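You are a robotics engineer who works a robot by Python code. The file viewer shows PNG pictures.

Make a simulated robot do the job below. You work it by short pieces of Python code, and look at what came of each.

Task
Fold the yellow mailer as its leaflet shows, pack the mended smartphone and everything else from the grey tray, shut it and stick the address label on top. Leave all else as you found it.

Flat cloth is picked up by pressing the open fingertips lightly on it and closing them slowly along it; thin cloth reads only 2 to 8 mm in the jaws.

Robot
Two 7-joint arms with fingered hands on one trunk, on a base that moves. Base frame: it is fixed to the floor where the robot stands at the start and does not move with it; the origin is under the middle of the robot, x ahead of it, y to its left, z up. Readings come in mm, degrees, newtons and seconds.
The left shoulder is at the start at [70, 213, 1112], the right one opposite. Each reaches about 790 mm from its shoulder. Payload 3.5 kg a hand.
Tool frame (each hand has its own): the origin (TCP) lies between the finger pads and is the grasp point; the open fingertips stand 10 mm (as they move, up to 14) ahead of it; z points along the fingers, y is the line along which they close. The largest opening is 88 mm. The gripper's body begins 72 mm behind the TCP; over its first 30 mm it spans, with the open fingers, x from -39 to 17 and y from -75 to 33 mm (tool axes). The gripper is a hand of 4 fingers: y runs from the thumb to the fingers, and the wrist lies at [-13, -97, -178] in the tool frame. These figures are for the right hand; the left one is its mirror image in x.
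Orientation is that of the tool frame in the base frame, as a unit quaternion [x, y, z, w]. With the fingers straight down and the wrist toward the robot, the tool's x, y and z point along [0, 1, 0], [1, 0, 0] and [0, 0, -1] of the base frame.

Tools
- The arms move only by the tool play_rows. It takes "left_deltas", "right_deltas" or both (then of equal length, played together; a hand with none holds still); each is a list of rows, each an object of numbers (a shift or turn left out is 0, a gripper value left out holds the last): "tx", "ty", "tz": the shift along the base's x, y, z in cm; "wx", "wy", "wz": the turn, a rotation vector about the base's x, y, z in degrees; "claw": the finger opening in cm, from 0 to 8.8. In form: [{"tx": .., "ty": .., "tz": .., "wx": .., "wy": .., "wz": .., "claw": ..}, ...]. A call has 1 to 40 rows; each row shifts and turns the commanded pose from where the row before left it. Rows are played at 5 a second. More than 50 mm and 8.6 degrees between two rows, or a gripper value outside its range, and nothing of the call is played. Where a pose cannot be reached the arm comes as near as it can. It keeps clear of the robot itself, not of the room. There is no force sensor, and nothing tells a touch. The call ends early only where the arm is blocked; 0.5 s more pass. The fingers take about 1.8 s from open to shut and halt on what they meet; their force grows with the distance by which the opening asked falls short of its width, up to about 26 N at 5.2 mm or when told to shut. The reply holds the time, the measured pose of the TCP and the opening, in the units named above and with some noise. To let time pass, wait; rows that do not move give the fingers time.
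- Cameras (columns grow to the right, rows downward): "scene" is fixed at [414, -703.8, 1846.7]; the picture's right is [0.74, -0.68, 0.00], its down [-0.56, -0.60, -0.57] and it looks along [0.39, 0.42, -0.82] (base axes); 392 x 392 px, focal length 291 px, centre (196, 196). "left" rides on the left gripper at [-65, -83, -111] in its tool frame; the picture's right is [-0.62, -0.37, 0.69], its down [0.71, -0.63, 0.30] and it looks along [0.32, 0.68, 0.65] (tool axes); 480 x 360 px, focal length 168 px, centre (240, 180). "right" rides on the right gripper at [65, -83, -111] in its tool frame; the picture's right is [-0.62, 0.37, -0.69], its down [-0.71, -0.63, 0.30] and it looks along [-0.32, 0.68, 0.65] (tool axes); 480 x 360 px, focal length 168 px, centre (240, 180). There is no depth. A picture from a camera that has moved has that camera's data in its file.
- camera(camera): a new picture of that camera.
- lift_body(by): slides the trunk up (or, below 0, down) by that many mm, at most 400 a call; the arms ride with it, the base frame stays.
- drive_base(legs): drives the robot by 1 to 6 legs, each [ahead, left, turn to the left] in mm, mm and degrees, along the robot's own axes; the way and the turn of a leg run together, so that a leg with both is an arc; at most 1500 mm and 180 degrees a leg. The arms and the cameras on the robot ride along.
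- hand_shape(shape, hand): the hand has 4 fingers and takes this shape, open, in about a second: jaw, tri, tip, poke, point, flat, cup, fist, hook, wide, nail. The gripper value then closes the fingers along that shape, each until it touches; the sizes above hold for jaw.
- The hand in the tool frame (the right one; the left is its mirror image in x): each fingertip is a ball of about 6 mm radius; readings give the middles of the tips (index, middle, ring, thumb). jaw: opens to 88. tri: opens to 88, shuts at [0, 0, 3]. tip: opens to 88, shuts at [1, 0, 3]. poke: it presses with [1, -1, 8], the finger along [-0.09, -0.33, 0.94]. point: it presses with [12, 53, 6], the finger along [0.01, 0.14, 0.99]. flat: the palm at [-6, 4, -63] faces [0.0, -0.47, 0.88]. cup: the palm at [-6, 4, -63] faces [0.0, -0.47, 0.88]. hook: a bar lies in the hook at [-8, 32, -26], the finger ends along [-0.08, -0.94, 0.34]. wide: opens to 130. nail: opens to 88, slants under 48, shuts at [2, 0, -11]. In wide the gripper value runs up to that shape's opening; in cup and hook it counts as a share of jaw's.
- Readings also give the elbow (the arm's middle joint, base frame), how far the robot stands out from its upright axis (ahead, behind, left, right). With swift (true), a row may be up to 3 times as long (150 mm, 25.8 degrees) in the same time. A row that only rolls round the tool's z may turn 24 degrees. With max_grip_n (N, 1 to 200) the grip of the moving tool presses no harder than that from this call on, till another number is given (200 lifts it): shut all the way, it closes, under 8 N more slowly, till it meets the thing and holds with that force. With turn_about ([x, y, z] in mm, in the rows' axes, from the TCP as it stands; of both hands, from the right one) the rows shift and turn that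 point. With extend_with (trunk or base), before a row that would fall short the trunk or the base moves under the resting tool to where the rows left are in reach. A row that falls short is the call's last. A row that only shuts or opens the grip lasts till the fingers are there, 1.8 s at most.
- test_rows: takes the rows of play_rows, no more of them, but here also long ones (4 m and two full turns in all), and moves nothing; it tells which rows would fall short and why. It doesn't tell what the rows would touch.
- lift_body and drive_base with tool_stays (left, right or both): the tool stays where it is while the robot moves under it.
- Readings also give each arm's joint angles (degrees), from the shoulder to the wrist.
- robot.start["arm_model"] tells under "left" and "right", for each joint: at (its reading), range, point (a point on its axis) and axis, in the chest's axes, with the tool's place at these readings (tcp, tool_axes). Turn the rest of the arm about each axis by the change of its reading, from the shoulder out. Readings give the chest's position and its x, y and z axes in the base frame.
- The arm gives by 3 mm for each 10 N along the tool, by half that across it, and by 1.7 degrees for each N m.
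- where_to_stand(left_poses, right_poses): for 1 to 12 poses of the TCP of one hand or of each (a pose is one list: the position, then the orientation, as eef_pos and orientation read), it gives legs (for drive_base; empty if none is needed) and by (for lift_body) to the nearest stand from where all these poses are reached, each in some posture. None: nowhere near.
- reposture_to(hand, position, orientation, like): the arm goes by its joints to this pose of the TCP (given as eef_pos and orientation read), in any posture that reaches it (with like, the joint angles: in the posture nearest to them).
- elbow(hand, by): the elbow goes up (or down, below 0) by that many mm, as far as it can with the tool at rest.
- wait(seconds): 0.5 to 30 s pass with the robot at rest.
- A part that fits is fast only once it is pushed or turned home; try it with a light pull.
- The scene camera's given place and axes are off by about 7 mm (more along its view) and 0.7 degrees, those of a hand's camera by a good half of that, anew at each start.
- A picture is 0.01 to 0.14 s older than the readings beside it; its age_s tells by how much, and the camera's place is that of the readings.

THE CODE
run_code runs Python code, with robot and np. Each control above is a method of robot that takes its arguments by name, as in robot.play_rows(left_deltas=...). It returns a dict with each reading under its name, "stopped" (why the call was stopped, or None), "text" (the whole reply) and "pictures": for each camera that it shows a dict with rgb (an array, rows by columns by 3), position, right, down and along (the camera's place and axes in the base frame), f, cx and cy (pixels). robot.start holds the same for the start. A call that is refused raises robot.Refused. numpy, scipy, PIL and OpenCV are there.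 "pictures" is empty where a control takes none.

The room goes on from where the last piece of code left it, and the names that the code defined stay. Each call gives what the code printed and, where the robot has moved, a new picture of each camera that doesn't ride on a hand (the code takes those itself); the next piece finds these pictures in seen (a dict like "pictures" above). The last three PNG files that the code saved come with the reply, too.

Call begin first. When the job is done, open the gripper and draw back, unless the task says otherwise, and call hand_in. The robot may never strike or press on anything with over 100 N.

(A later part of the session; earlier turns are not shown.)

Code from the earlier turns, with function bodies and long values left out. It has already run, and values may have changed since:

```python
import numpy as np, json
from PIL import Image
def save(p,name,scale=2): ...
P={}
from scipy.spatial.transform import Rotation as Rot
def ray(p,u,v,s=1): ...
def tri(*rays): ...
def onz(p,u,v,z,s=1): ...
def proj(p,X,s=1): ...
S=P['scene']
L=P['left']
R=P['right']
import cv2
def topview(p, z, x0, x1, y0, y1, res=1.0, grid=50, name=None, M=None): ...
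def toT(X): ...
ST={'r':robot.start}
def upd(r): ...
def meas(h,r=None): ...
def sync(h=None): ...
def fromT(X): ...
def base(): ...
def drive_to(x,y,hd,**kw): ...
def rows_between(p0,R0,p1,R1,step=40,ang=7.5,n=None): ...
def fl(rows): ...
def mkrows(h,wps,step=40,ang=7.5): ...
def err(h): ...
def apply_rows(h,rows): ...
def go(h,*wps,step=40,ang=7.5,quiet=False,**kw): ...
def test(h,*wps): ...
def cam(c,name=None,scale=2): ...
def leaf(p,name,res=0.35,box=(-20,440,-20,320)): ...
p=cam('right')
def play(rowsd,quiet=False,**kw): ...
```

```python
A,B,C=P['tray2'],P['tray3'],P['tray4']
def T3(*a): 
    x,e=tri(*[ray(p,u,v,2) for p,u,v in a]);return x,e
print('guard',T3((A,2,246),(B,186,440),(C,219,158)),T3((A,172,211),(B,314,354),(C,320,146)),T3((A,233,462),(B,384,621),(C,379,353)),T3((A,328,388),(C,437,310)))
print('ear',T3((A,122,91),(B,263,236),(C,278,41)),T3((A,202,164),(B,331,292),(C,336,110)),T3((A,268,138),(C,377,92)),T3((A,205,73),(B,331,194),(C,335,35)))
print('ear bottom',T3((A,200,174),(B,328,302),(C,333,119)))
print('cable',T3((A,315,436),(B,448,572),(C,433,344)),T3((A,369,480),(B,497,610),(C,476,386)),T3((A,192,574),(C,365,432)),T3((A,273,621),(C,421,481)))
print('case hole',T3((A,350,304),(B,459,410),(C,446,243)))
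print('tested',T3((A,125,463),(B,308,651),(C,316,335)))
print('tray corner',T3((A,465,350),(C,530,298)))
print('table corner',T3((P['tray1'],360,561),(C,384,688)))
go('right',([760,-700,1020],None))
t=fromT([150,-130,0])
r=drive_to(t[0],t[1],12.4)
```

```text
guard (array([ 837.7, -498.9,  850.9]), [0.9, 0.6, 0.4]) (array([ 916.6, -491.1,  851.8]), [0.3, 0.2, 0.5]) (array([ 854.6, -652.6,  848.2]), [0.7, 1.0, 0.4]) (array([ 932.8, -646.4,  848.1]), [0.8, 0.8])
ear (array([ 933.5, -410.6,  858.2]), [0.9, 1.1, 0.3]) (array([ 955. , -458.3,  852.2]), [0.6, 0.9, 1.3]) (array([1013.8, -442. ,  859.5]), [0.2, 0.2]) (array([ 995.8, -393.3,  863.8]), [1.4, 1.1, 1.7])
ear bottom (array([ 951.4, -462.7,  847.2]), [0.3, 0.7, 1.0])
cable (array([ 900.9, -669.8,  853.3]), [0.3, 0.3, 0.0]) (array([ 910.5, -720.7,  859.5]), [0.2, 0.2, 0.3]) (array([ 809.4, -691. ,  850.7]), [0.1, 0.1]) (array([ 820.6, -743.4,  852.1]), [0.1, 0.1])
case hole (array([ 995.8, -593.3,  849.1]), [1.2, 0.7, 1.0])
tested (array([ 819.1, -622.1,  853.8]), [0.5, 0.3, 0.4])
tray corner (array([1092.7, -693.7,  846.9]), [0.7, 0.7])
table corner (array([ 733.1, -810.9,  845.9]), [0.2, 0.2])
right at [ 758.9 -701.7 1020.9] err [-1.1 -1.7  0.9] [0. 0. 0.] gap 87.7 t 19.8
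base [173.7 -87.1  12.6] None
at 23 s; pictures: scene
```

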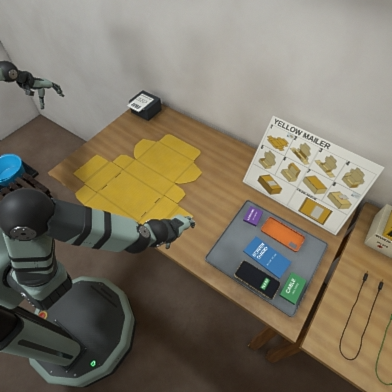

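```python
RD=Rot.from_matrix(np.array([[0,1,0],[1,0,0],[0,0,-1]]).T)
def Rz(a): return Rot.from_euler('z',a,degrees=True)
def Rx(a): return Rot.from_euler('x',a,degrees=True)
def Ry(a): return Rot.from_euler('y',a,degrees=True)
def go2(lw,rw,step=40,ang=7.5,quiet=False,**kw):
    d={}
    if lw: d['left']=mkrows('left',lw,step,ang)[0]
    if rw: d['right']=mkrows('right',rw,step,ang)[0]
    return play(d,quiet,**kw)
def cam(c,name=None,scale=2):
    r=robot.camera(camera=c);p=r['pictures'][c];P[c]=p
    if c!='scene': p['tool']=meas(c)
    if name: save(p,name,scale)
    return p
r=upd(robot.wait(seconds=0.5));sync()
go2([([680,230,1000],Rz(10)*RD)],[([740,-200,1000],Rz(10)*RD)])
V={}
V['l1']=cam('left','a.png');V['r1']=cam('right','b.png')
```

```text
left at [681.9 230.1 999.8] err [ 1.9  0.1 -0.2] [-0.1  0.2  0.1] gap 87.6 t 25.4
right at [ 741.  -199.5 1000.8] err [1.  0.5 0.8] [0.3 0.  0.1] gap 87.7 t 25.4
at 25 s; pictures: scene, a.png, b.png
```

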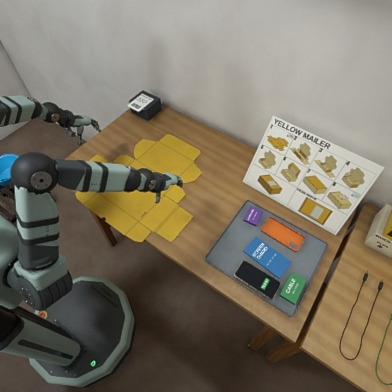

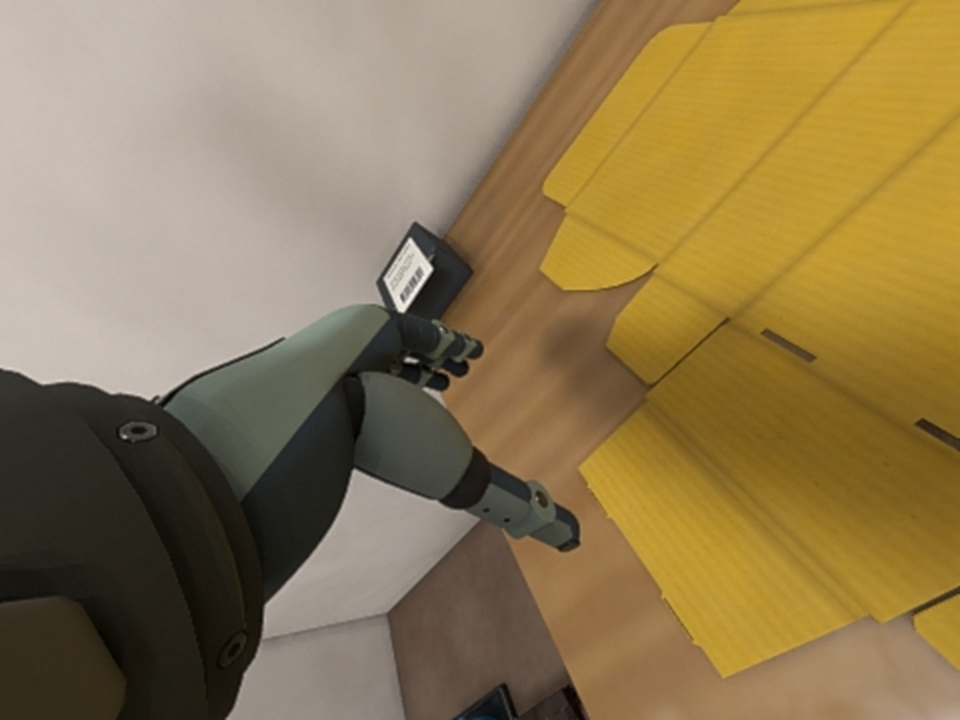

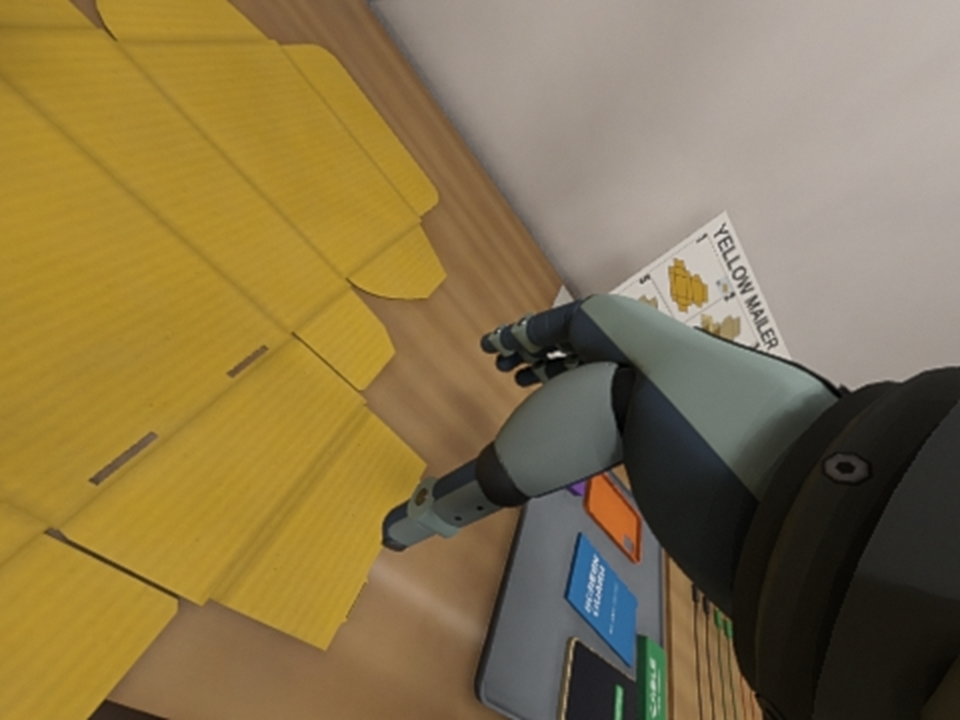

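```python
go2([([560,250,1000],Rz(10)*Ry(15)*RD)],[([620,-250,1000],Rz(10)*Ry(15)*RD)])
V['l2']=cam('left');V['r2']=cam('right')
go2([([700,180,1040],Rz(-25)*Ry(10)*RD)],[([760,-180,1040],Rz(45)*Ry(10)*RD)])
V['l3']=cam('left');V['r3']=cam('right')
ims=[topview(V[k],847,470,1100,-320,330,1.0,50) for k in ['l1','r1','l2','r2','l3','r3']]
Image.fromarray(np.hstack(ims[0:2])).save('a.png');Image.fromarray(np.hstack(ims[2:4])).save('b.png');Image.fromarray(np.hstack(ims[4:6])).save('c.png')
```

```text
left at [559.1 250.3 999.3] err [-0.9  0.3 -0.7] [-0.1  0.1  0.1] gap 87.6 t 27.4
right at [ 619.1 -247.8  999.6] err [-0.9  2.2 -0.4] [ 0.2  0.  -0. ] gap 87.7 t 27.4
left at [ 699.2  180.7 1039.9] err [-0.8  0.7 -0.1] [-0.3  0.2 -0. ] gap 87.6 t 29.6
right at [ 762.9 -180.6 1037.2] err [ 2.9 -0.6 -2.8] [-0.   0.1  0. ] gap 87.7 t 29.6
at 30 s; pictures: scene, a.png, b.png, c.png
```

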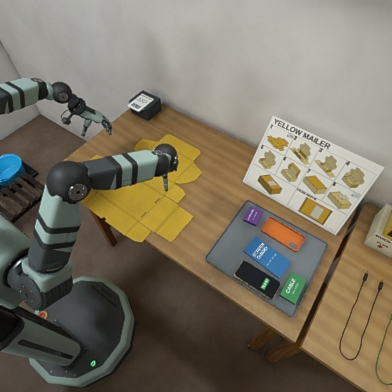

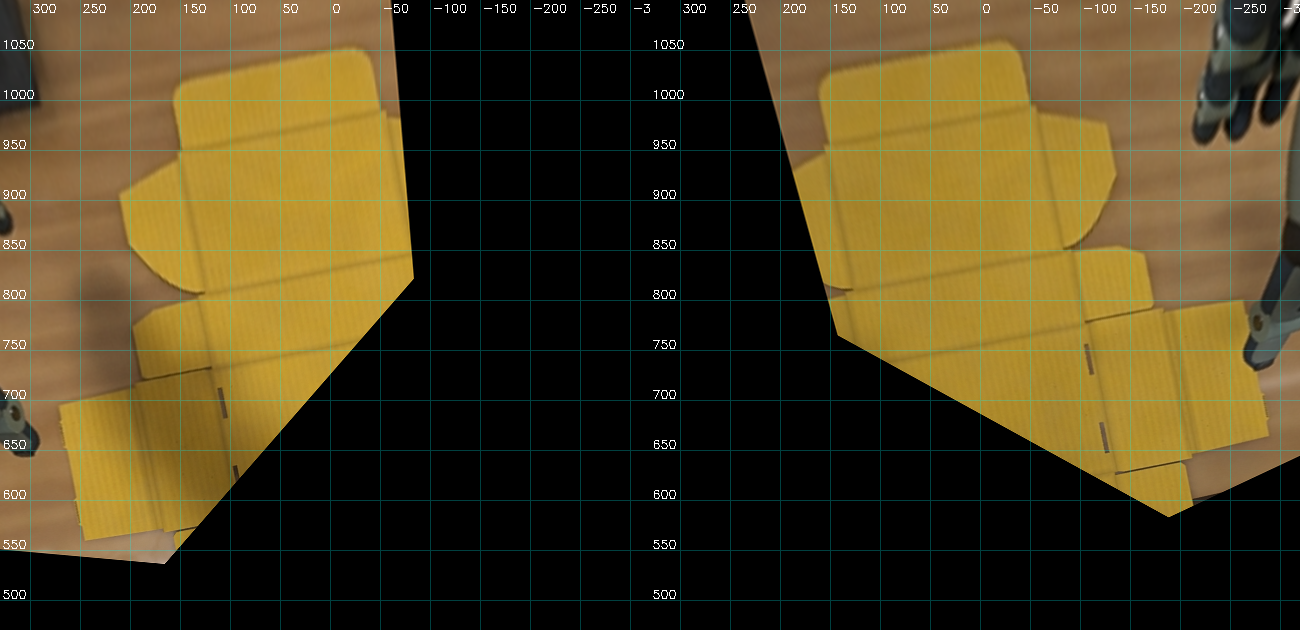

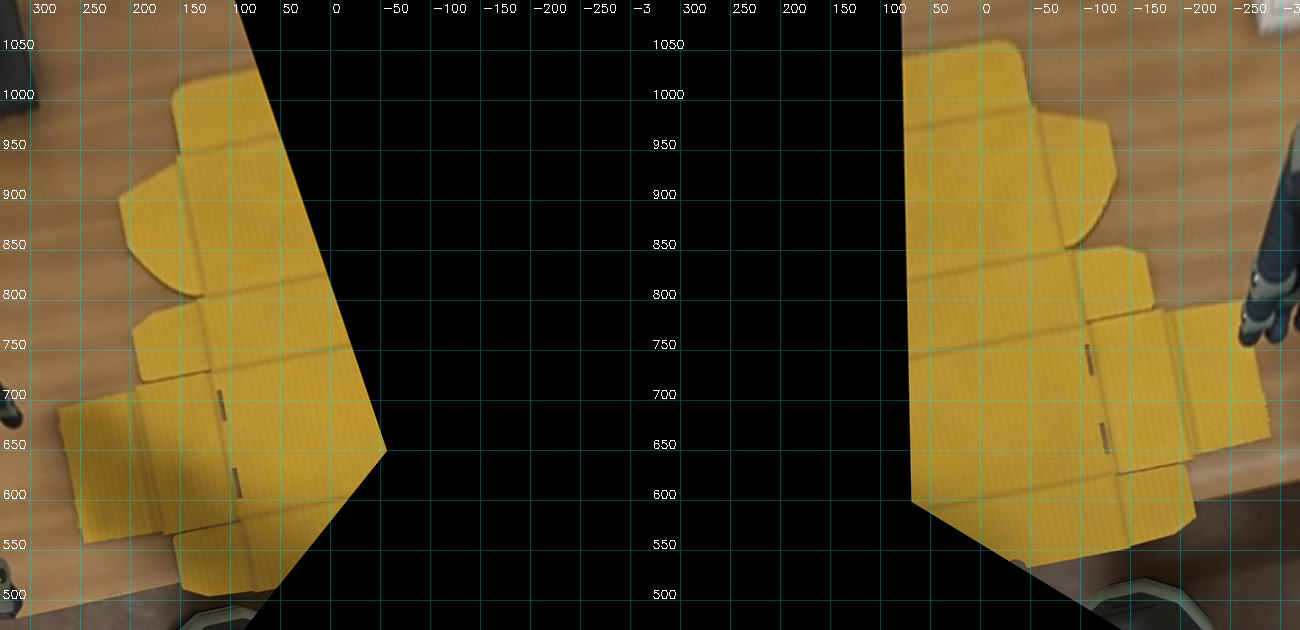

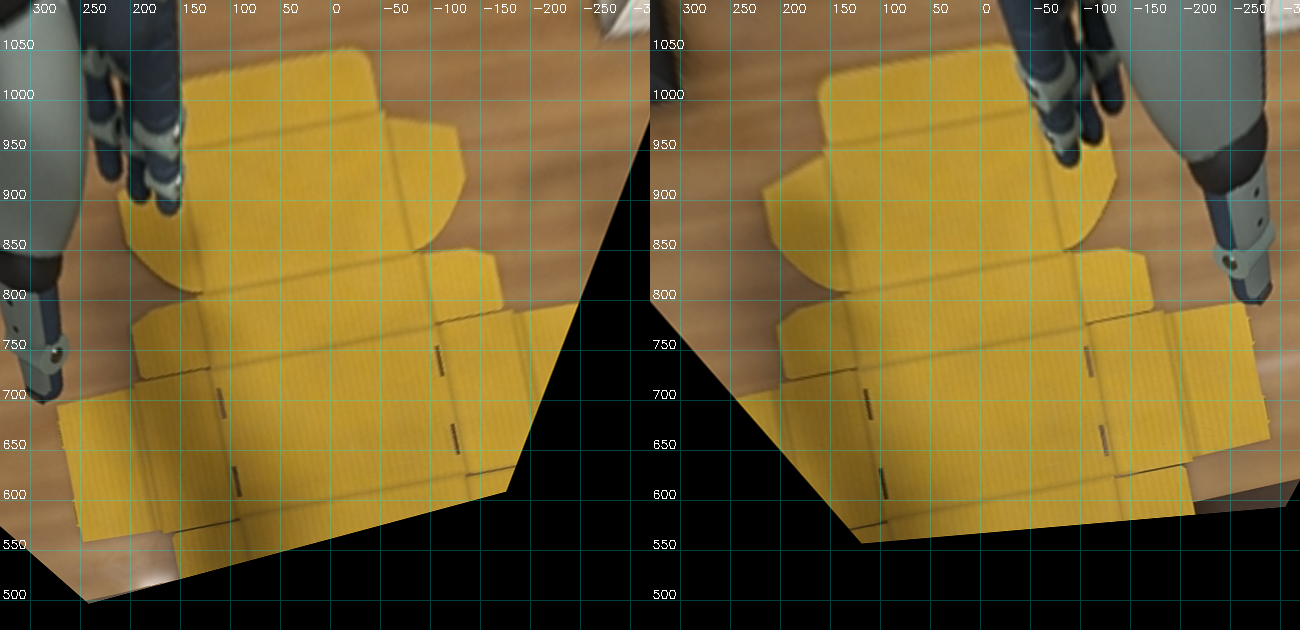

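```python
from scipy.optimize import least_squares
feats={'sLf':(697,108),'sLn':(618,94),'sRf':(740,-108),'sRn':(661,-124),'cLf':(695,272),'cLn':(559,246),'cRf':(800,-264),'cRn':(662,-289),
'eLf':(732,119),'eLn':(580,91),'eRf':(777,-106),'eRn':(625,-136),'wL':(906,211),'wR':(977,-127),'bL':(807,127),'bR':(851,-84),'tL':(948,151),'tR':(992,-55),
'kLf':(718,192),'kLn':(567,162),'kRf':(791,-178),'kRn':(639,-208),'tcL':(1015,153),'tcR':(1053,-33)}
V['l0']=L;V['r0']=R;V['s']=S
def patch(p,x,y,h,z=847,res=0.5):
    im=topview(p,z,x-h,x+h,y-h,y+h,res,0).astype(np.float32)
    return im
def feat_im(im):
    s=im.sum(-1)+1;return cv2.GaussianBlur(((im[...,1]-im[...,2])/s).astype(np.float32),(0,0),1.2),cv2.GaussianBlur(np.log(s),(0,0),1.2)
obs=[]
for fn,(x,y) in feats.items():
    # reference: nearest view that sees it
    cands=[]
    for k,p in V.items():
        uv=proj(p,[x,y,847]);H,W=p['rgb'].shape[:2]
        if 8<uv[0]<W-8 and 8<uv[1]<H-8 and (np.array([x,y,847])-p['position'])@p['along']>0:
            im=patch(p,x,y,14)
            if (im[...,2]>0.85*im[...,0]).mean()<0.02: cands.append((np.linalg.norm(p['position']-[x,y,847]),k))
    cands.sort()
    if len(cands)<2: continue
    ref=feat_im(patch(V[cands[0][1]],x,y,20 if fn[0]=='s' else 14))
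    for d,k in cands:
        hh=(20 if fn[0]=='s' else 14);sr=16 if k=='s' else 9
        im=feat_im(patch(V[k],x,y,hh+sr))
        c=0.5*(cv2.matchTemplate(im[0],ref[0],cv2.TM_CCOEFF_NORMED)+cv2.matchTemplate(im[1],ref[1],cv2.TM_CCOEFF_NORMED))
        _,mx,_,loc=cv2.minMaxLoc(c)
        if mx>0.6:
            dy=-(loc[0]*0.5-sr);dx=-(loc[1]*0.5-sr)
            obs.append((fn,k,proj(V[k],[x+dx,y+dy,847])))
print(len(obs))
CAL={'l':np.zeros(6),'r':np.zeros(6),'s':np.zeros(6)}
def calib(p,c):
    B=np.array([p['right'],p['down'],p['along']]).T
    B2=B@Rot.from_rotvec(c[3:],degrees=True).as_matrix()
    q=dict(p);q['position']=p['position']+B@c[:3];q['right'],q['down'],q['along']=B2.T
    return q
names=sorted(set(o[0] for o in obs))
def resid(v):
    cal={'l':v[0:6],'r':v[6:12],'s':v[12:18]};pts=v[19:].reshape(-1,3)
    Vc={k:calib(p,cal[k[0]]) for k,p in V.items()}
    out=[(proj(Vc[k],pts[names.index(fn)])-uv)/0.4 for fn,k,uv in obs]
    pr=np.concatenate([v[0:3]/3,v[3:6]/0.35,v[6:9]/3,v[9:12]/0.35,v[12:15]/8,v[15:18]/0.7,(pts[:,2]-v[18])/1.0])
    return np.concatenate([np.concatenate(out),pr])
v0=np.concatenate([np.zeros(18),[847],np.array([[*feats[n],847] for n in names]).ravel()])
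sol=least_squares(resid,v0,loss='soft_l1')
np.set_printoptions(precision=2)
print(sol.x[:19]);rr=resid(sol.x)[:2*len(obs)]*0.4;print('rms',np.sqrt((rr**2).mean()),np.median(abs(rr)))
PT=dict(zip(names,sol.x[19:].reshape(-1,3)))
for n in names: print(n,PT[n],[k for f,k,_ in obs if f==n])
cov=np.linalg.inv(sol.jac.T@sol.jac);print(np.sqrt(np.diag(cov))[:19])
```

```text
109
[ -0.08  -0.29  -1.2    0.13  -0.34   0.06   2.32   3.14   0.86  -0.28   0.06  -0.19   2.75   8.72  -3.05  -0.32  -0.02   0.23 842.89]
rms 0.25277716062613165 0.12819611892318505
bL [812.58 127.33 841.91] ['l1', 'l3', 'l2', 'r1', 'r3', 'l0', 's']
bR [854.05 -88.51 842.41] ['r1', 'r3', 'r2', 'l3']
cLf [697.42 274.88 842.93] ['l1', 'l2', 'l0', 's']
cLn [558.33 248.79 843.3 ] ['l1', 'l2', 'l3', 'l0', 's']
cRf [ 802.02 -271.67  842.88] ['r1', 'r0', 's']
cRn [ 661.57 -296.87  842.98] ['r1', 'r2', 'r3', 'r0', 's']
eLf [734.13 119.48 844.06] ['l1', 'l3', 'l2', 'r3', 'l0']
eLn [581.8   90.61 844.18] ['l2', 'l3', 'r3']
eRf [ 778.88 -110.98  842.65] ['r1', 'r3', 'r2', 'l3']
eRn [ 624.15 -141.13  842.89] ['r1']
kLf [720.44 193.64 843.65] ['l1', 'l3', 'l2', 'l0', 'r3', 's']
kLn [566.61 163.13 842.86] ['l1', 'l3']
kRf [ 793.06 -183.96  842.99] ['r1', 'r3', 'r2', 'l3', 'r0', 's']
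kRn [ 638.23 -214.5   842.5 ] ['r1', 'r2', 'r3', 'r0', 's']
sLf [699.09 107.93 842.69] ['l1', 'l3', 'l2', 'l0']
sLn [621.22  93.18 842.71] ['l2', 'l3']
sRf [ 741.09 -112.7   842.3 ] ['r1', 'r3', 'r2', 'r0']
sRn [ 660.83 -128.89  842.71] ['r1', 'r2', 'r3', 'l3', 'r0']
tL [956.82 151.35 842.86] ['l1', 'r1', 'l2', 'r3', 'l0', 's']
tR [997.16 -59.16 842.3 ] ['r1', 'l1', 'l3', 'r2', 'r0', 's']
tcL [1025.4   153.37  843.13] ['l1', 'r1', 'l2', 'r3', 'l0', 's']
tcR [1057.47  -37.84  842.96] ['r1', 'l1', 'l3', 'r2', 'r0', 's']
wL [913.48 212.9  843.29] ['l1', 'l2', 'l0', 'r3', 's']
wR [ 981.58 -132.17  842.88] ['r1', 'r2', 'l3', 'r0', 's']
[1.   0.83 0.83 0.11 0.11 0.08 0.96 0.69 0.82 0.08 0.12 0.08 5.23 7.   4.46 0.32 0.24 0.16 1.35]
at 30 s; pictures: none, as the robot has not moved
```

```python
CAL={'l':sol.x[0:6].copy(),'r':sol.x[6:12].copy(),'s':sol.x[12:18].copy()}
def cam(c,name=None,scale=2):
    r=robot.camera(camera=c);p=calib(r['pictures'][c],CAL[c[0]]);P[c]=p
    if c!='scene': p['tool']=meas(c)
    if name: save(p,name,scale)
    return p
Vc={k:calib(p,CAL[k[0]]) for k,p in V.items()}
np.set_printoptions(precision=1)
MF={'o':np.array([680.3,-10.6,841.0]),'a':10.75}
def Mmat():
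    M=np.eye(4);M[:3,:3]=Rz(MF['a']).as_matrix();M[:3,3]=MF['o'];return M
def W(u,v=None,w=None):
    X=np.array(u,float) if v is None else np.array([u,v,w],float)
    return Rz(MF['a']).apply(X)+MF['o']
def toM(X): return Rz(-MF['a']).apply(np.array(X,float)-MF['o'])
for n in names: print(n,toM(PT[n]))
topview(Vc['r2'],2,-180,400,-300,100,0.5,20,'a.png',Mmat());
topview(Vc['r1'],2,-100,200,-300,-60,0.25,10,'b.png',Mmat());
topview(Vc['l2'],2,-180,120,60,300,0.25,10,'c.png',Mmat());
```

```text
bL [155.7 110.8   0.9]
bR [ 156.2 -108.9    1.4]
cLf [ 70.1 277.3   1.9]
cLn [-71.4 277.6   2.3]
cRf [  70.9 -279.2    1.9]
cRn [ -71.8 -277.8    2. ]
eLf [ 77.1 117.8   3.1]
eLn [-77.9 117.8   3.2]
eRf [  78.1 -117.     1.6]
eRn [ -79.5 -117.8    1.9]
kLf [ 77.5 193.2   2.7]
kLn [-79.3 191.9   1.9]
kRf [  78.4 -191.3    2. ]
kRn [ -79.4 -192.5    1.5]
sLf [ 40.6 112.9   1.7]
sLn [-38.7 113.    1.7]
sRf [  40.7 -111.6    1.3]
sRn [ -41.2 -112.6    1.7]
tL [301.9 107.5   1.9]
tR [ 302.2 -106.8    1.3]
tcL [369.6  96.7   2.1]
tcR [365.5 -97.1   2. ]
wL [270.8 176.1   2.3]
wR [ 273.3 -175.6    1.9]
at 30 s; pictures: a.png, b.png, c.png
```

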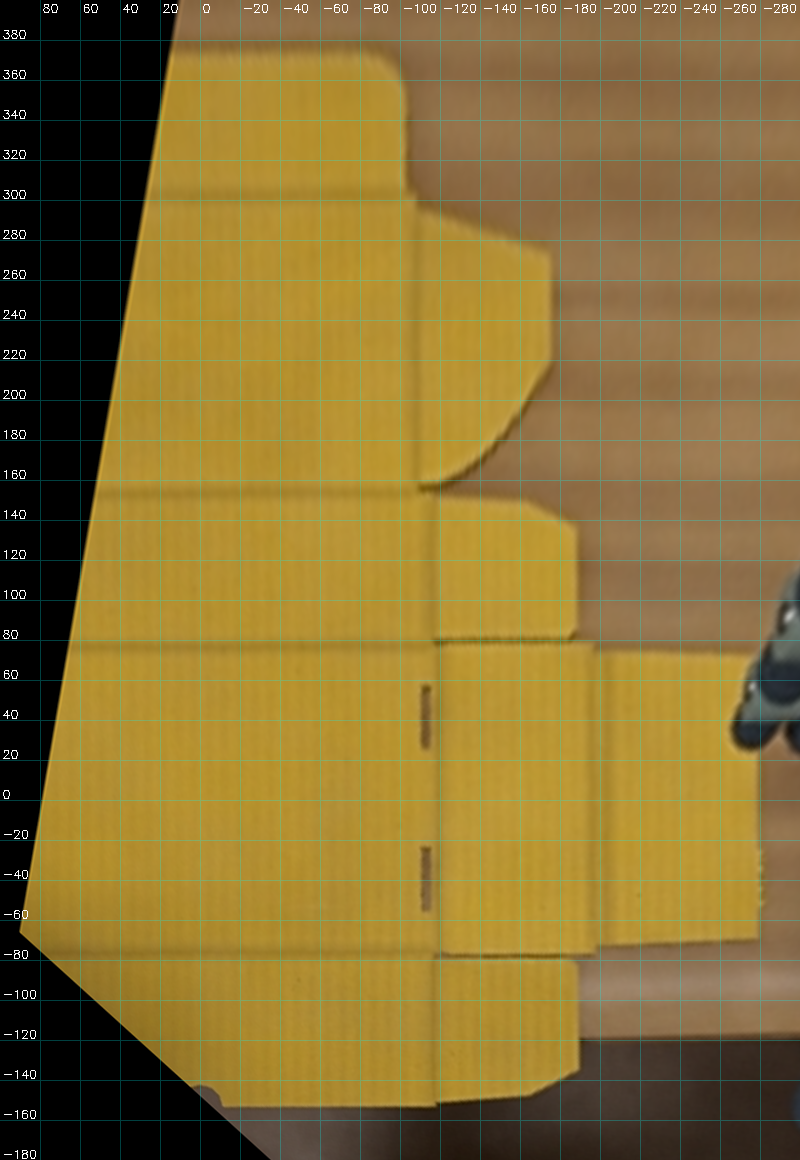

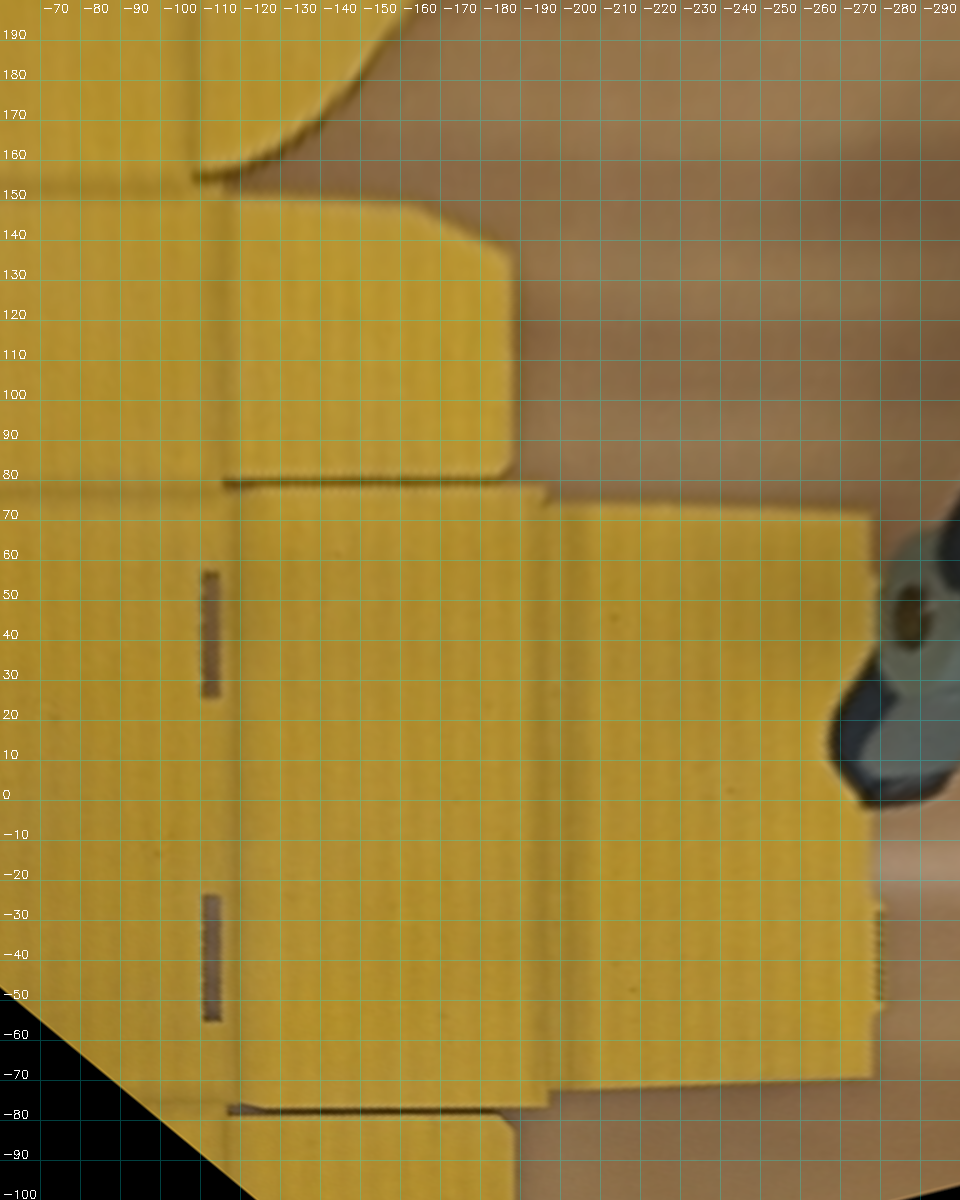

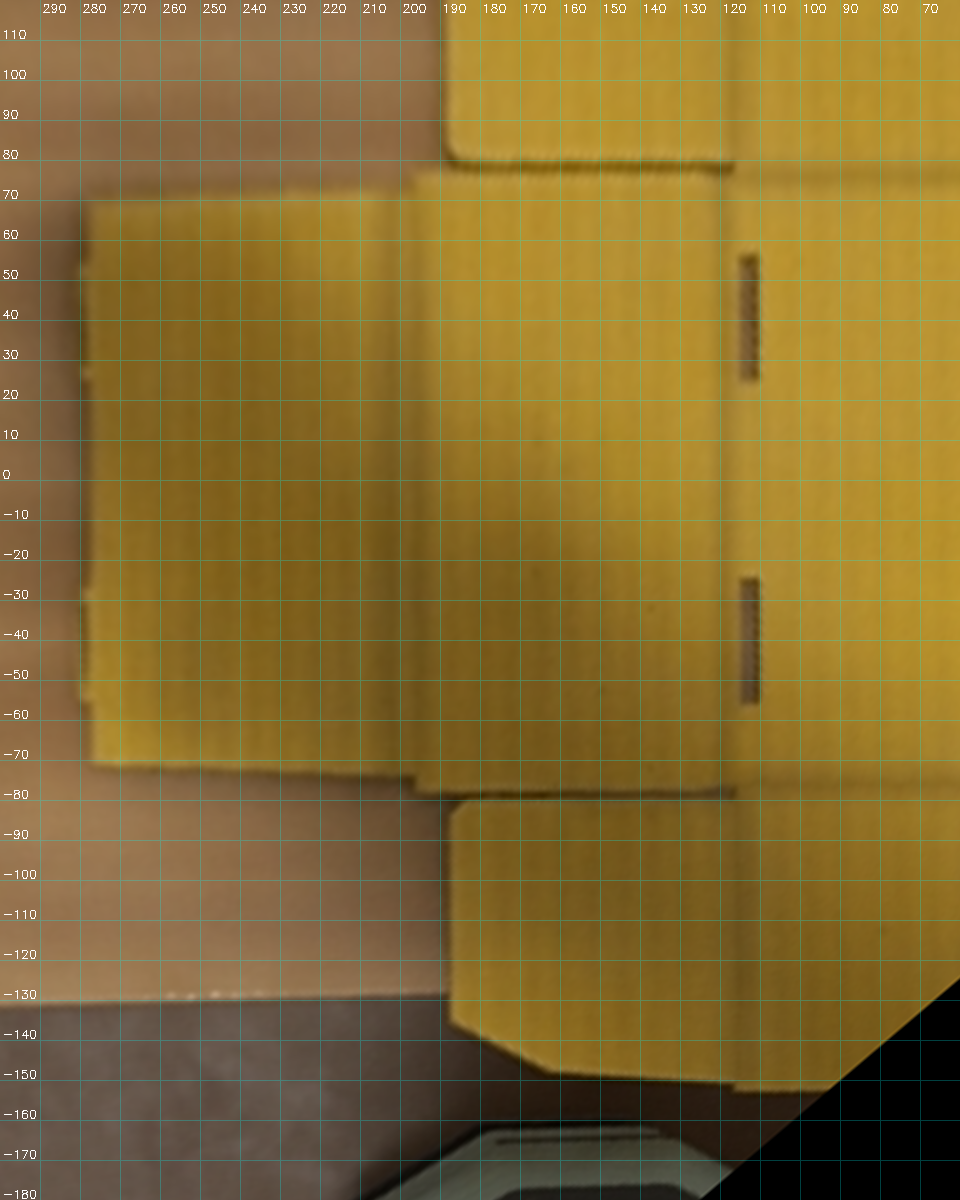

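```python
def RM(r=None): return Rz(MF['a'])*(r if r is not None else Rot.identity())*RD
def shape(h,s):
    r=upd(robot.hand_shape(shape=s,hand=h));return r
def claw(h,mm,n=1,quiet=True,**kw):
    return play({h:[{'claw':mm/10}]*n},quiet,**kw)
def tips(h): return np.array(ST['r'][h+'_fingertips'])
def tipsM(h):
    p,R_=meas(h);return toM(R_.apply(tips(h))+p)
go2([(W(-20,170,190),RM())],[(W(60,0,190),RM())])
ims=[]
for s,gs in [('nail',[48,25,0]),('point',[88]),('poke',[88]),('flat',[88])]:
    shape('right',s)
    for g in gs:
        if s=='nail': claw('right',g)
        print(s,g,ST['r']['right_finger_gap'],tips('right').tolist())
        a=cam('left');b=cam('right')
        ims.append(np.hstack([a['rgb'],b['rgb']]))
Image.fromarray(np.vstack(ims[:3])).save('a.png');Image.fromarray(np.vstack(ims[3:])).save('b.png')
```

```text
left at [ 628.1  153.3 1031.3] err [-0.8  0.6  0.3] [ 0.2 -0.1 -0. ] gap 87.6 t 32.7
right at [ 742.4    1.5 1030.3] err [ 3.2  0.9 -0.7] [0.1 0.2 0. ] gap 87.7 t 32.7
nail 48 47.3 [[-0.1, 30.0, -11.0], [-7.2, -2.7, -38.4], [-21.8, -5.8, -47.3], [1.3, -29.9, -11.4]]
nail 25 24.9 [[2.0, 17.9, -10.4], [-7.2, -2.7, -38.4], [-21.8, -5.8, -47.3], [0.9, -18.9, -10.9]]
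nail 0 0.3 [[2.8, 2.7, -11.2], [-6.8, -1.7, -39.8], [-21.8, -5.8, -47.3], [2.3, -6.4, -10.7]]
point 88 0.3 [[12.5, 53.6, -1.2], [-7.4, -6.0, -45.8], [-20.6, -8.9, -50.2], [16.6, 29.3, -24.1]]
poke 88 0.3 [[1.0, 4.4, 4.1], [-7.8, -2.6, -35.1], [-20.9, -5.4, -42.2], [10.7, 1.1, -32.0]]
flat 88 0.3 [[7.4, 77.3, -16.2], [-9.2, 83.5, -8.6], [-27.4, 76.9, -15.3], [37.7, 45.9, -39.3]]
at 43 s; pictures: scene, a.png, b.png
```

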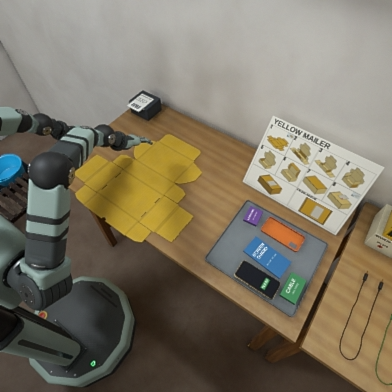

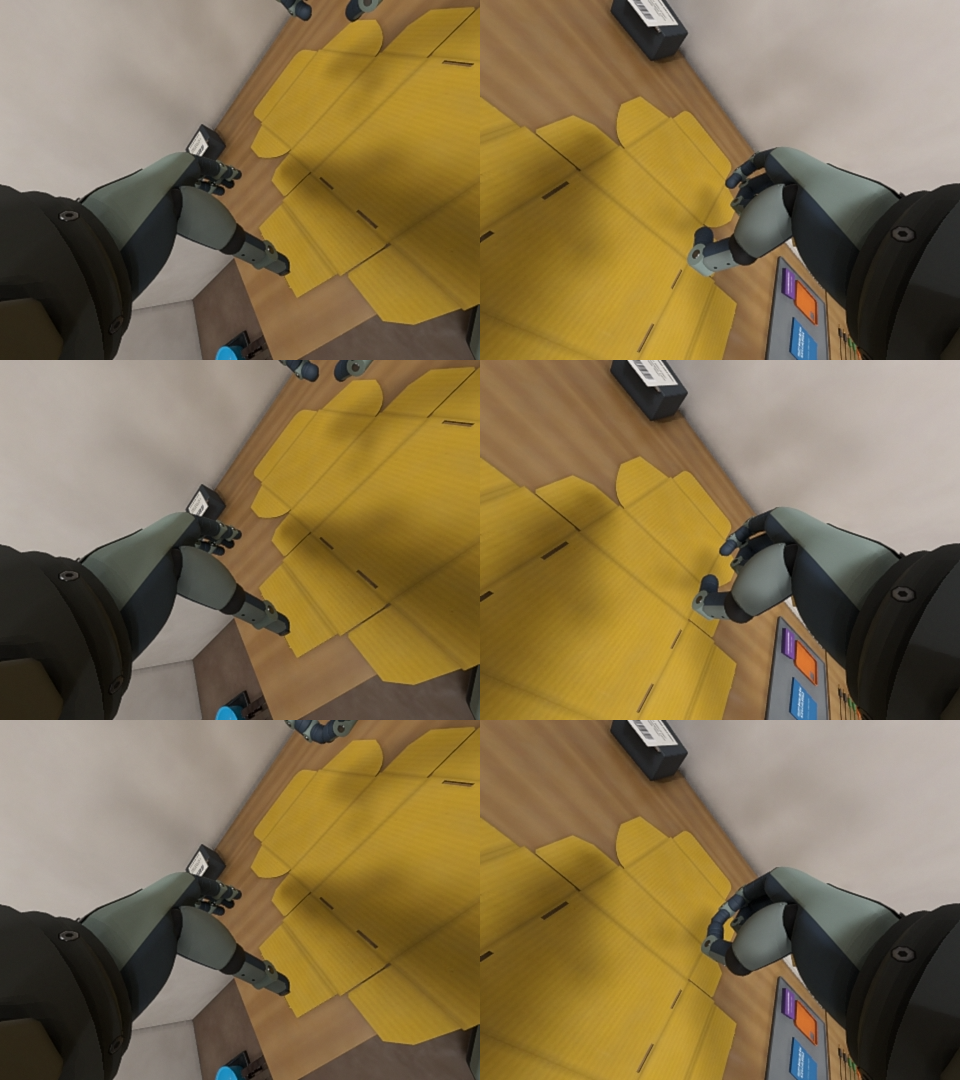

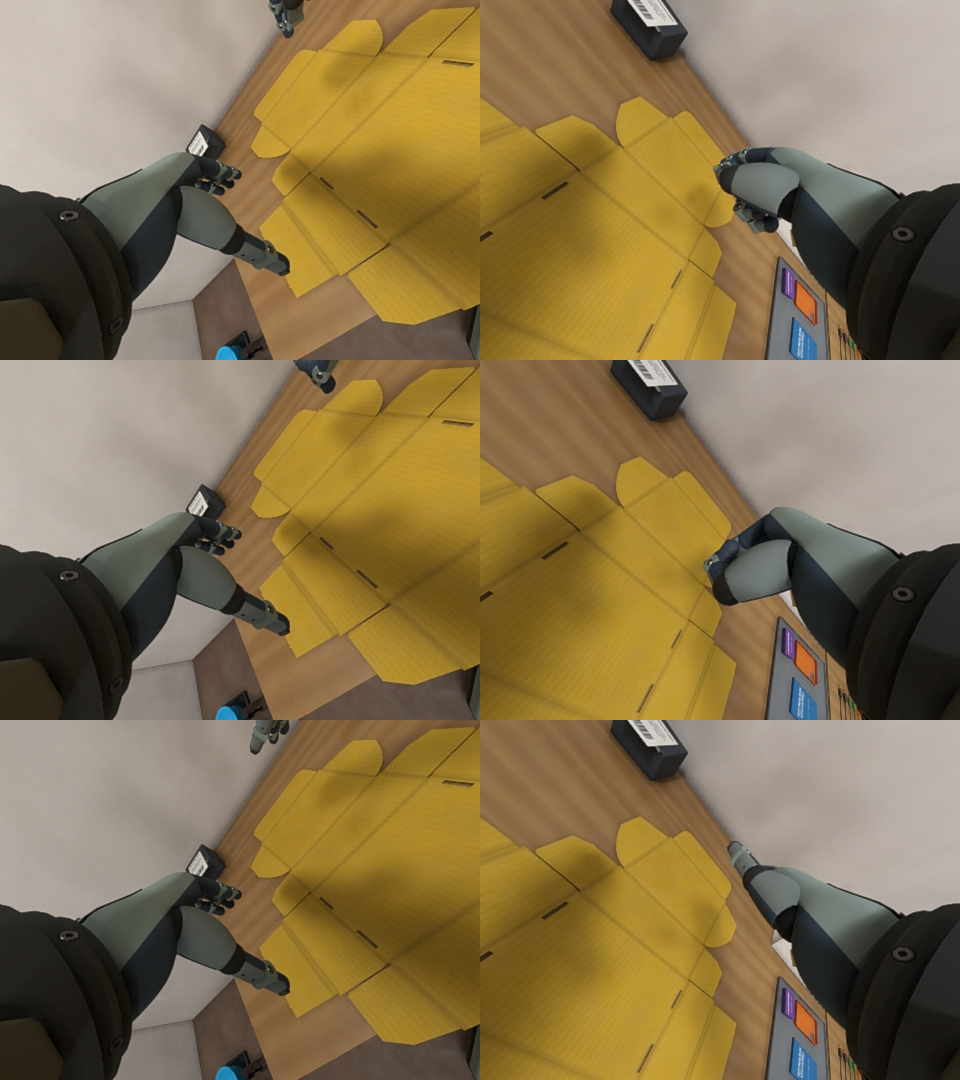

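```python
def look(p,target,up=(0,0,1),fov=60,size=600,name=None):
    # virtual pinhole view from the same camera position, upright
    a=np.array(target,float)-p['position'];a/=np.linalg.norm(a)
    r=np.cross(a,np.array(up,float));r/=np.linalg.norm(r);d=np.cross(a,r)
    f=size/2/np.tan(np.radians(fov/2))
    U,V_=np.meshgrid(np.arange(size)+0.5-size/2,np.arange(size)+0.5-size/2)
    Q=p['position']+a*f+U[...,None]*r+V_[...,None]*d
    uv=proj(p,Q).astype(np.float32)-0.5
    uv[((Q-p['position'])@p['along'])<1]=-10
    im=cv2.remap(np.asarray(p['rgb']).astype(np.uint8),uv[...,0],uv[...,1],cv2.INTER_CUBIC)
    q=dict(rgb=im,position=p['position'],right=r,down=d,along=a,f=f,cx=size/2,cy=size/2)
    if name: Image.fromarray(im).save(name)
    return q
go2([(W(-30,170,170),RM(Rz(-60)*Ry(-15)))],[(W(50,0,190),RM())])
ims=[]
for s,g in [('nail',48),('point',88),('poke',88),('flat',88),('jaw',88),('jaw',0)]:
    shape('right',s)
    if s in('nail','jaw'): claw('right',g)
    a=cam('left')
    ims.append(look(a,W(50,0,230),fov=55,size=450)['rgb'])
Image.fromarray(np.vstack([np.hstack(ims[:3]),np.hstack(ims[3:])])).save('a.png');save(a,'b.png')
```

```text
left at [ 619.   152.1 1011. ] err [-0.1  1.3 -0. ] [0.2 0.  0.1] gap 87.6 t 45.5
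right at [ 730.7   -0.9 1031.8] err [1.3 0.4 0.8] [0.1 0.2 0.1] gap 0.3 t 45.5
at 60 s; pictures: scene, a.png, b.png
```

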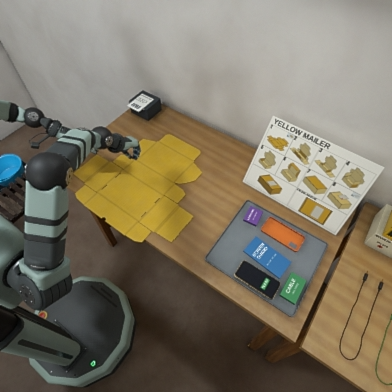

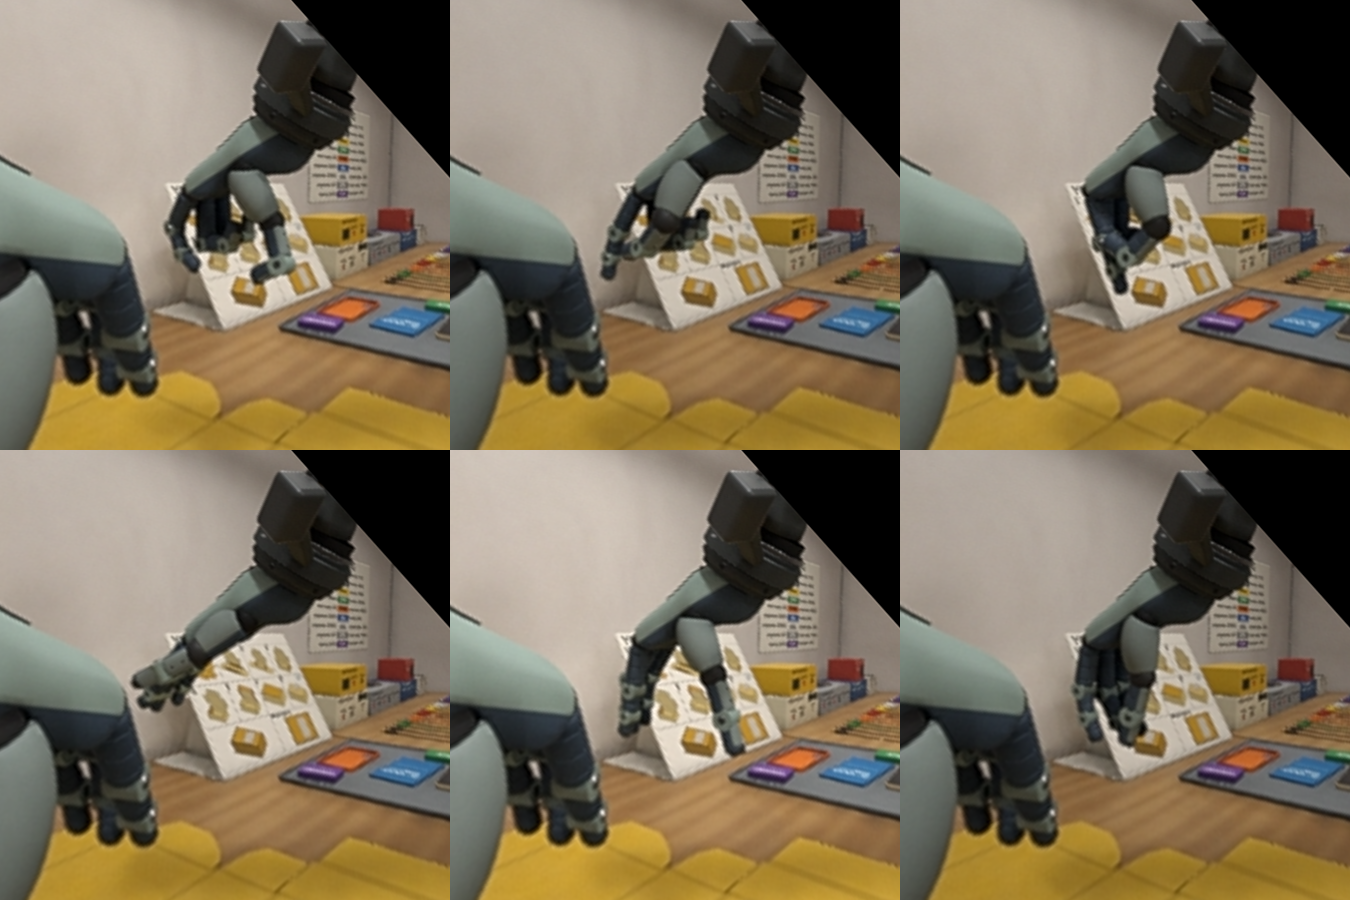

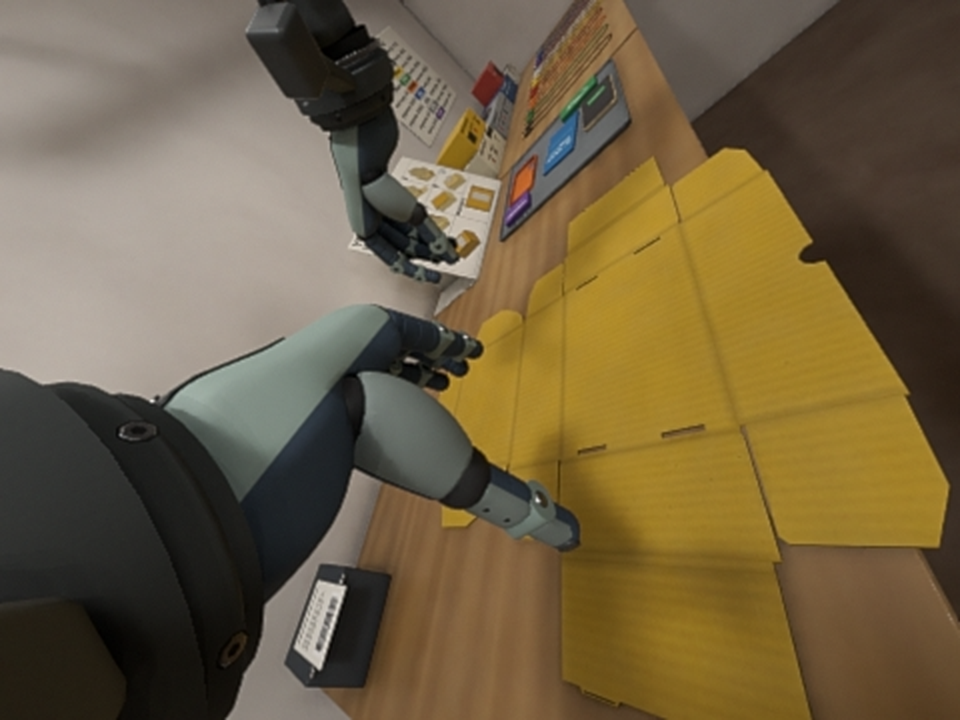

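```python
def mir(pl): return [(u,-v) for u,v in pl]
PAN={}
PAN['bot']=(None,None,None,[(-76,-119),(76.5,-119),(76.5,119),(-76,119)])
PAN['F']=('bot',(-76,0),(0,1),[(-76,-116.5),(-153,-116.5),(-153,-10),(-143,0),(-153,10),(-153,116.5),(-76,116.5)])
PAN['B']=('bot',(76.5,0),(0,-1),[(76.5,-116.5),(154,-116.5),(154,116.5),(76.5,116.5)])
PAN['lid']=('B',(154,0),(0,-1),[(154,-108),(302.5,-108),(302.5,108),(154,108)])
PAN['tuck']=('lid',(302.5,0),(0,-1),[(302.5,-102),(360,-102),(371,-96),(375,-84),(375,84),(371,96),(360,102),(302.5,102)])
for s,sg in (('L',1),('R',-1)):
    m=(lambda pl:pl) if sg>0 else mir
    PAN['eF'+s]=('F',(0,sg*116.5),(sg,0),m([(-79,116.5),(-79,184),(-83,188),(-135,188),(-148,164),(-151,116.5)]))
    PAN['eB'+s]=('B',(0,sg*116.5),(sg,0),m([(80,116.5),(80,184),(84,188),(136,188),(149,164),(152,116.5)]))
    PAN['S'+s]=('bot',(0,sg*119),(sg,0),m([(-77.5,119),(-77.5,196),(78,196),(78,119)]))
    PAN['sp'+s]=('S'+s,(0,sg*196),(sg,0),m([(-73,196),(-73,203),(74,203),(74,196)]))
    PAN['I'+s]=('sp'+s,(0,sg*203),(sg,0),m([(-73,203),(-70.5,278),(71,278),(74,203)]))
    PAN['w'+s]=('lid',(0,sg*108),(sg,0),m([(157,108),(162,127),(178,148),(217,175),(273,175),(296,108)]))
ANG={k:0.0 for k in PAN if k!='bot'}
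def panT(k,ang=None):
    ang=ang or ANG
    par,hp,ax,_=PAN[k]
    if par is None: return np.eye(4)
    Rm=Rot.from_rotvec(np.array([ax[0],ax[1],0.])*ang[k],degrees=True).as_matrix();c=np.array([hp[0],hp[1],1.])
    T=np.eye(4);T[:3,:3]=Rm;T[:3,3]=c-Rm@c
    return panT(par,ang)@T
def pp(k,u,v,off=0,ang=None):
    # point of panel k (flat coords), off>0 on the inner (upper) face; M frame
    return (panT(k,ang)@np.array([u,v,1+off,1.]))[:3]
def overlay(p,name=None,scale=2,ang=None,only=None,col=(255,0,255)):
    im=cv2.resize(np.asarray(p['rgb']).astype(np.uint8),None,fx=scale,fy=scale,interpolation=cv2.INTER_CUBIC)
    for k in (only or PAN):
        pts=np.array([W(pp(k,u,v,0,ang)) for u,v in PAN[k][3]])
        for a,b in zip(pts,np.roll(pts,-1,0)):
            n=max(2,int(np.linalg.norm(b-a)/6))
            Q=a+(b-a)*np.linspace(0,1,n)[:,None]
            Q=Q[(Q-p['position'])@p['along']>15]
            for q in proj(p,Q,scale):
                if abs(q).max()<5000: cv2.circle(im,(int(q[0]),int(q[1])),1,col,-1)
    if name: Image.fromarray(im).save(name)
    return im
def mp(h): 
    p,R_=meas(h);return toM(p)
go2([(W(0,170,150),RM(Rz(-70)))],[(W(-120,-110,170),RM())])
overlay(cam('left'),'a.png')
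test('left',(W(0,50,100),RM(Rz(-80))),(W(0,50,10),None))
test('right',(W(-250,-50,100),RM(Ry(-15))),(W(-225,-50,0),None))
```

```text
left at [647.1 157.1 991.7] err [-1.5  0.7  0.7] [-0.3 -0.1 -0. ] gap 87.6 t 61.7
right at [ 582.7 -142.1 1010.2] err [-0.2 -1.  -0.8] [0.1 0.1 0.1] gap 0.0 t 61.7
5 every row is in reach
left fingertips at the last pose, as now bent (base frame): [[683.0, -9.0, 850.0], [696.0, -5.0, 849.0], [709.0, 0.0, 852.0], [652.0, 85.0, 850.0]]
7 right hand would fall short: row 1, 2, 3, 4 (row 1: joint 4 at its end (1 is at the shoulder); short by 35.0 mm and 3.0 degrees; the last pose is in reach with the trunk moved by 100.0 mm; with extend_with the robot looks for a place from which the rows are in reach)
right fingertips at the last pose, as now bent (base frame): [[474.0, -94.0, 840.0], [472.0, -109.0, 840.0], [476.0, -124.0, 842.0], [475.0, -101.0, 843.0]]
at 62 s; pictures: scene, a.png
```

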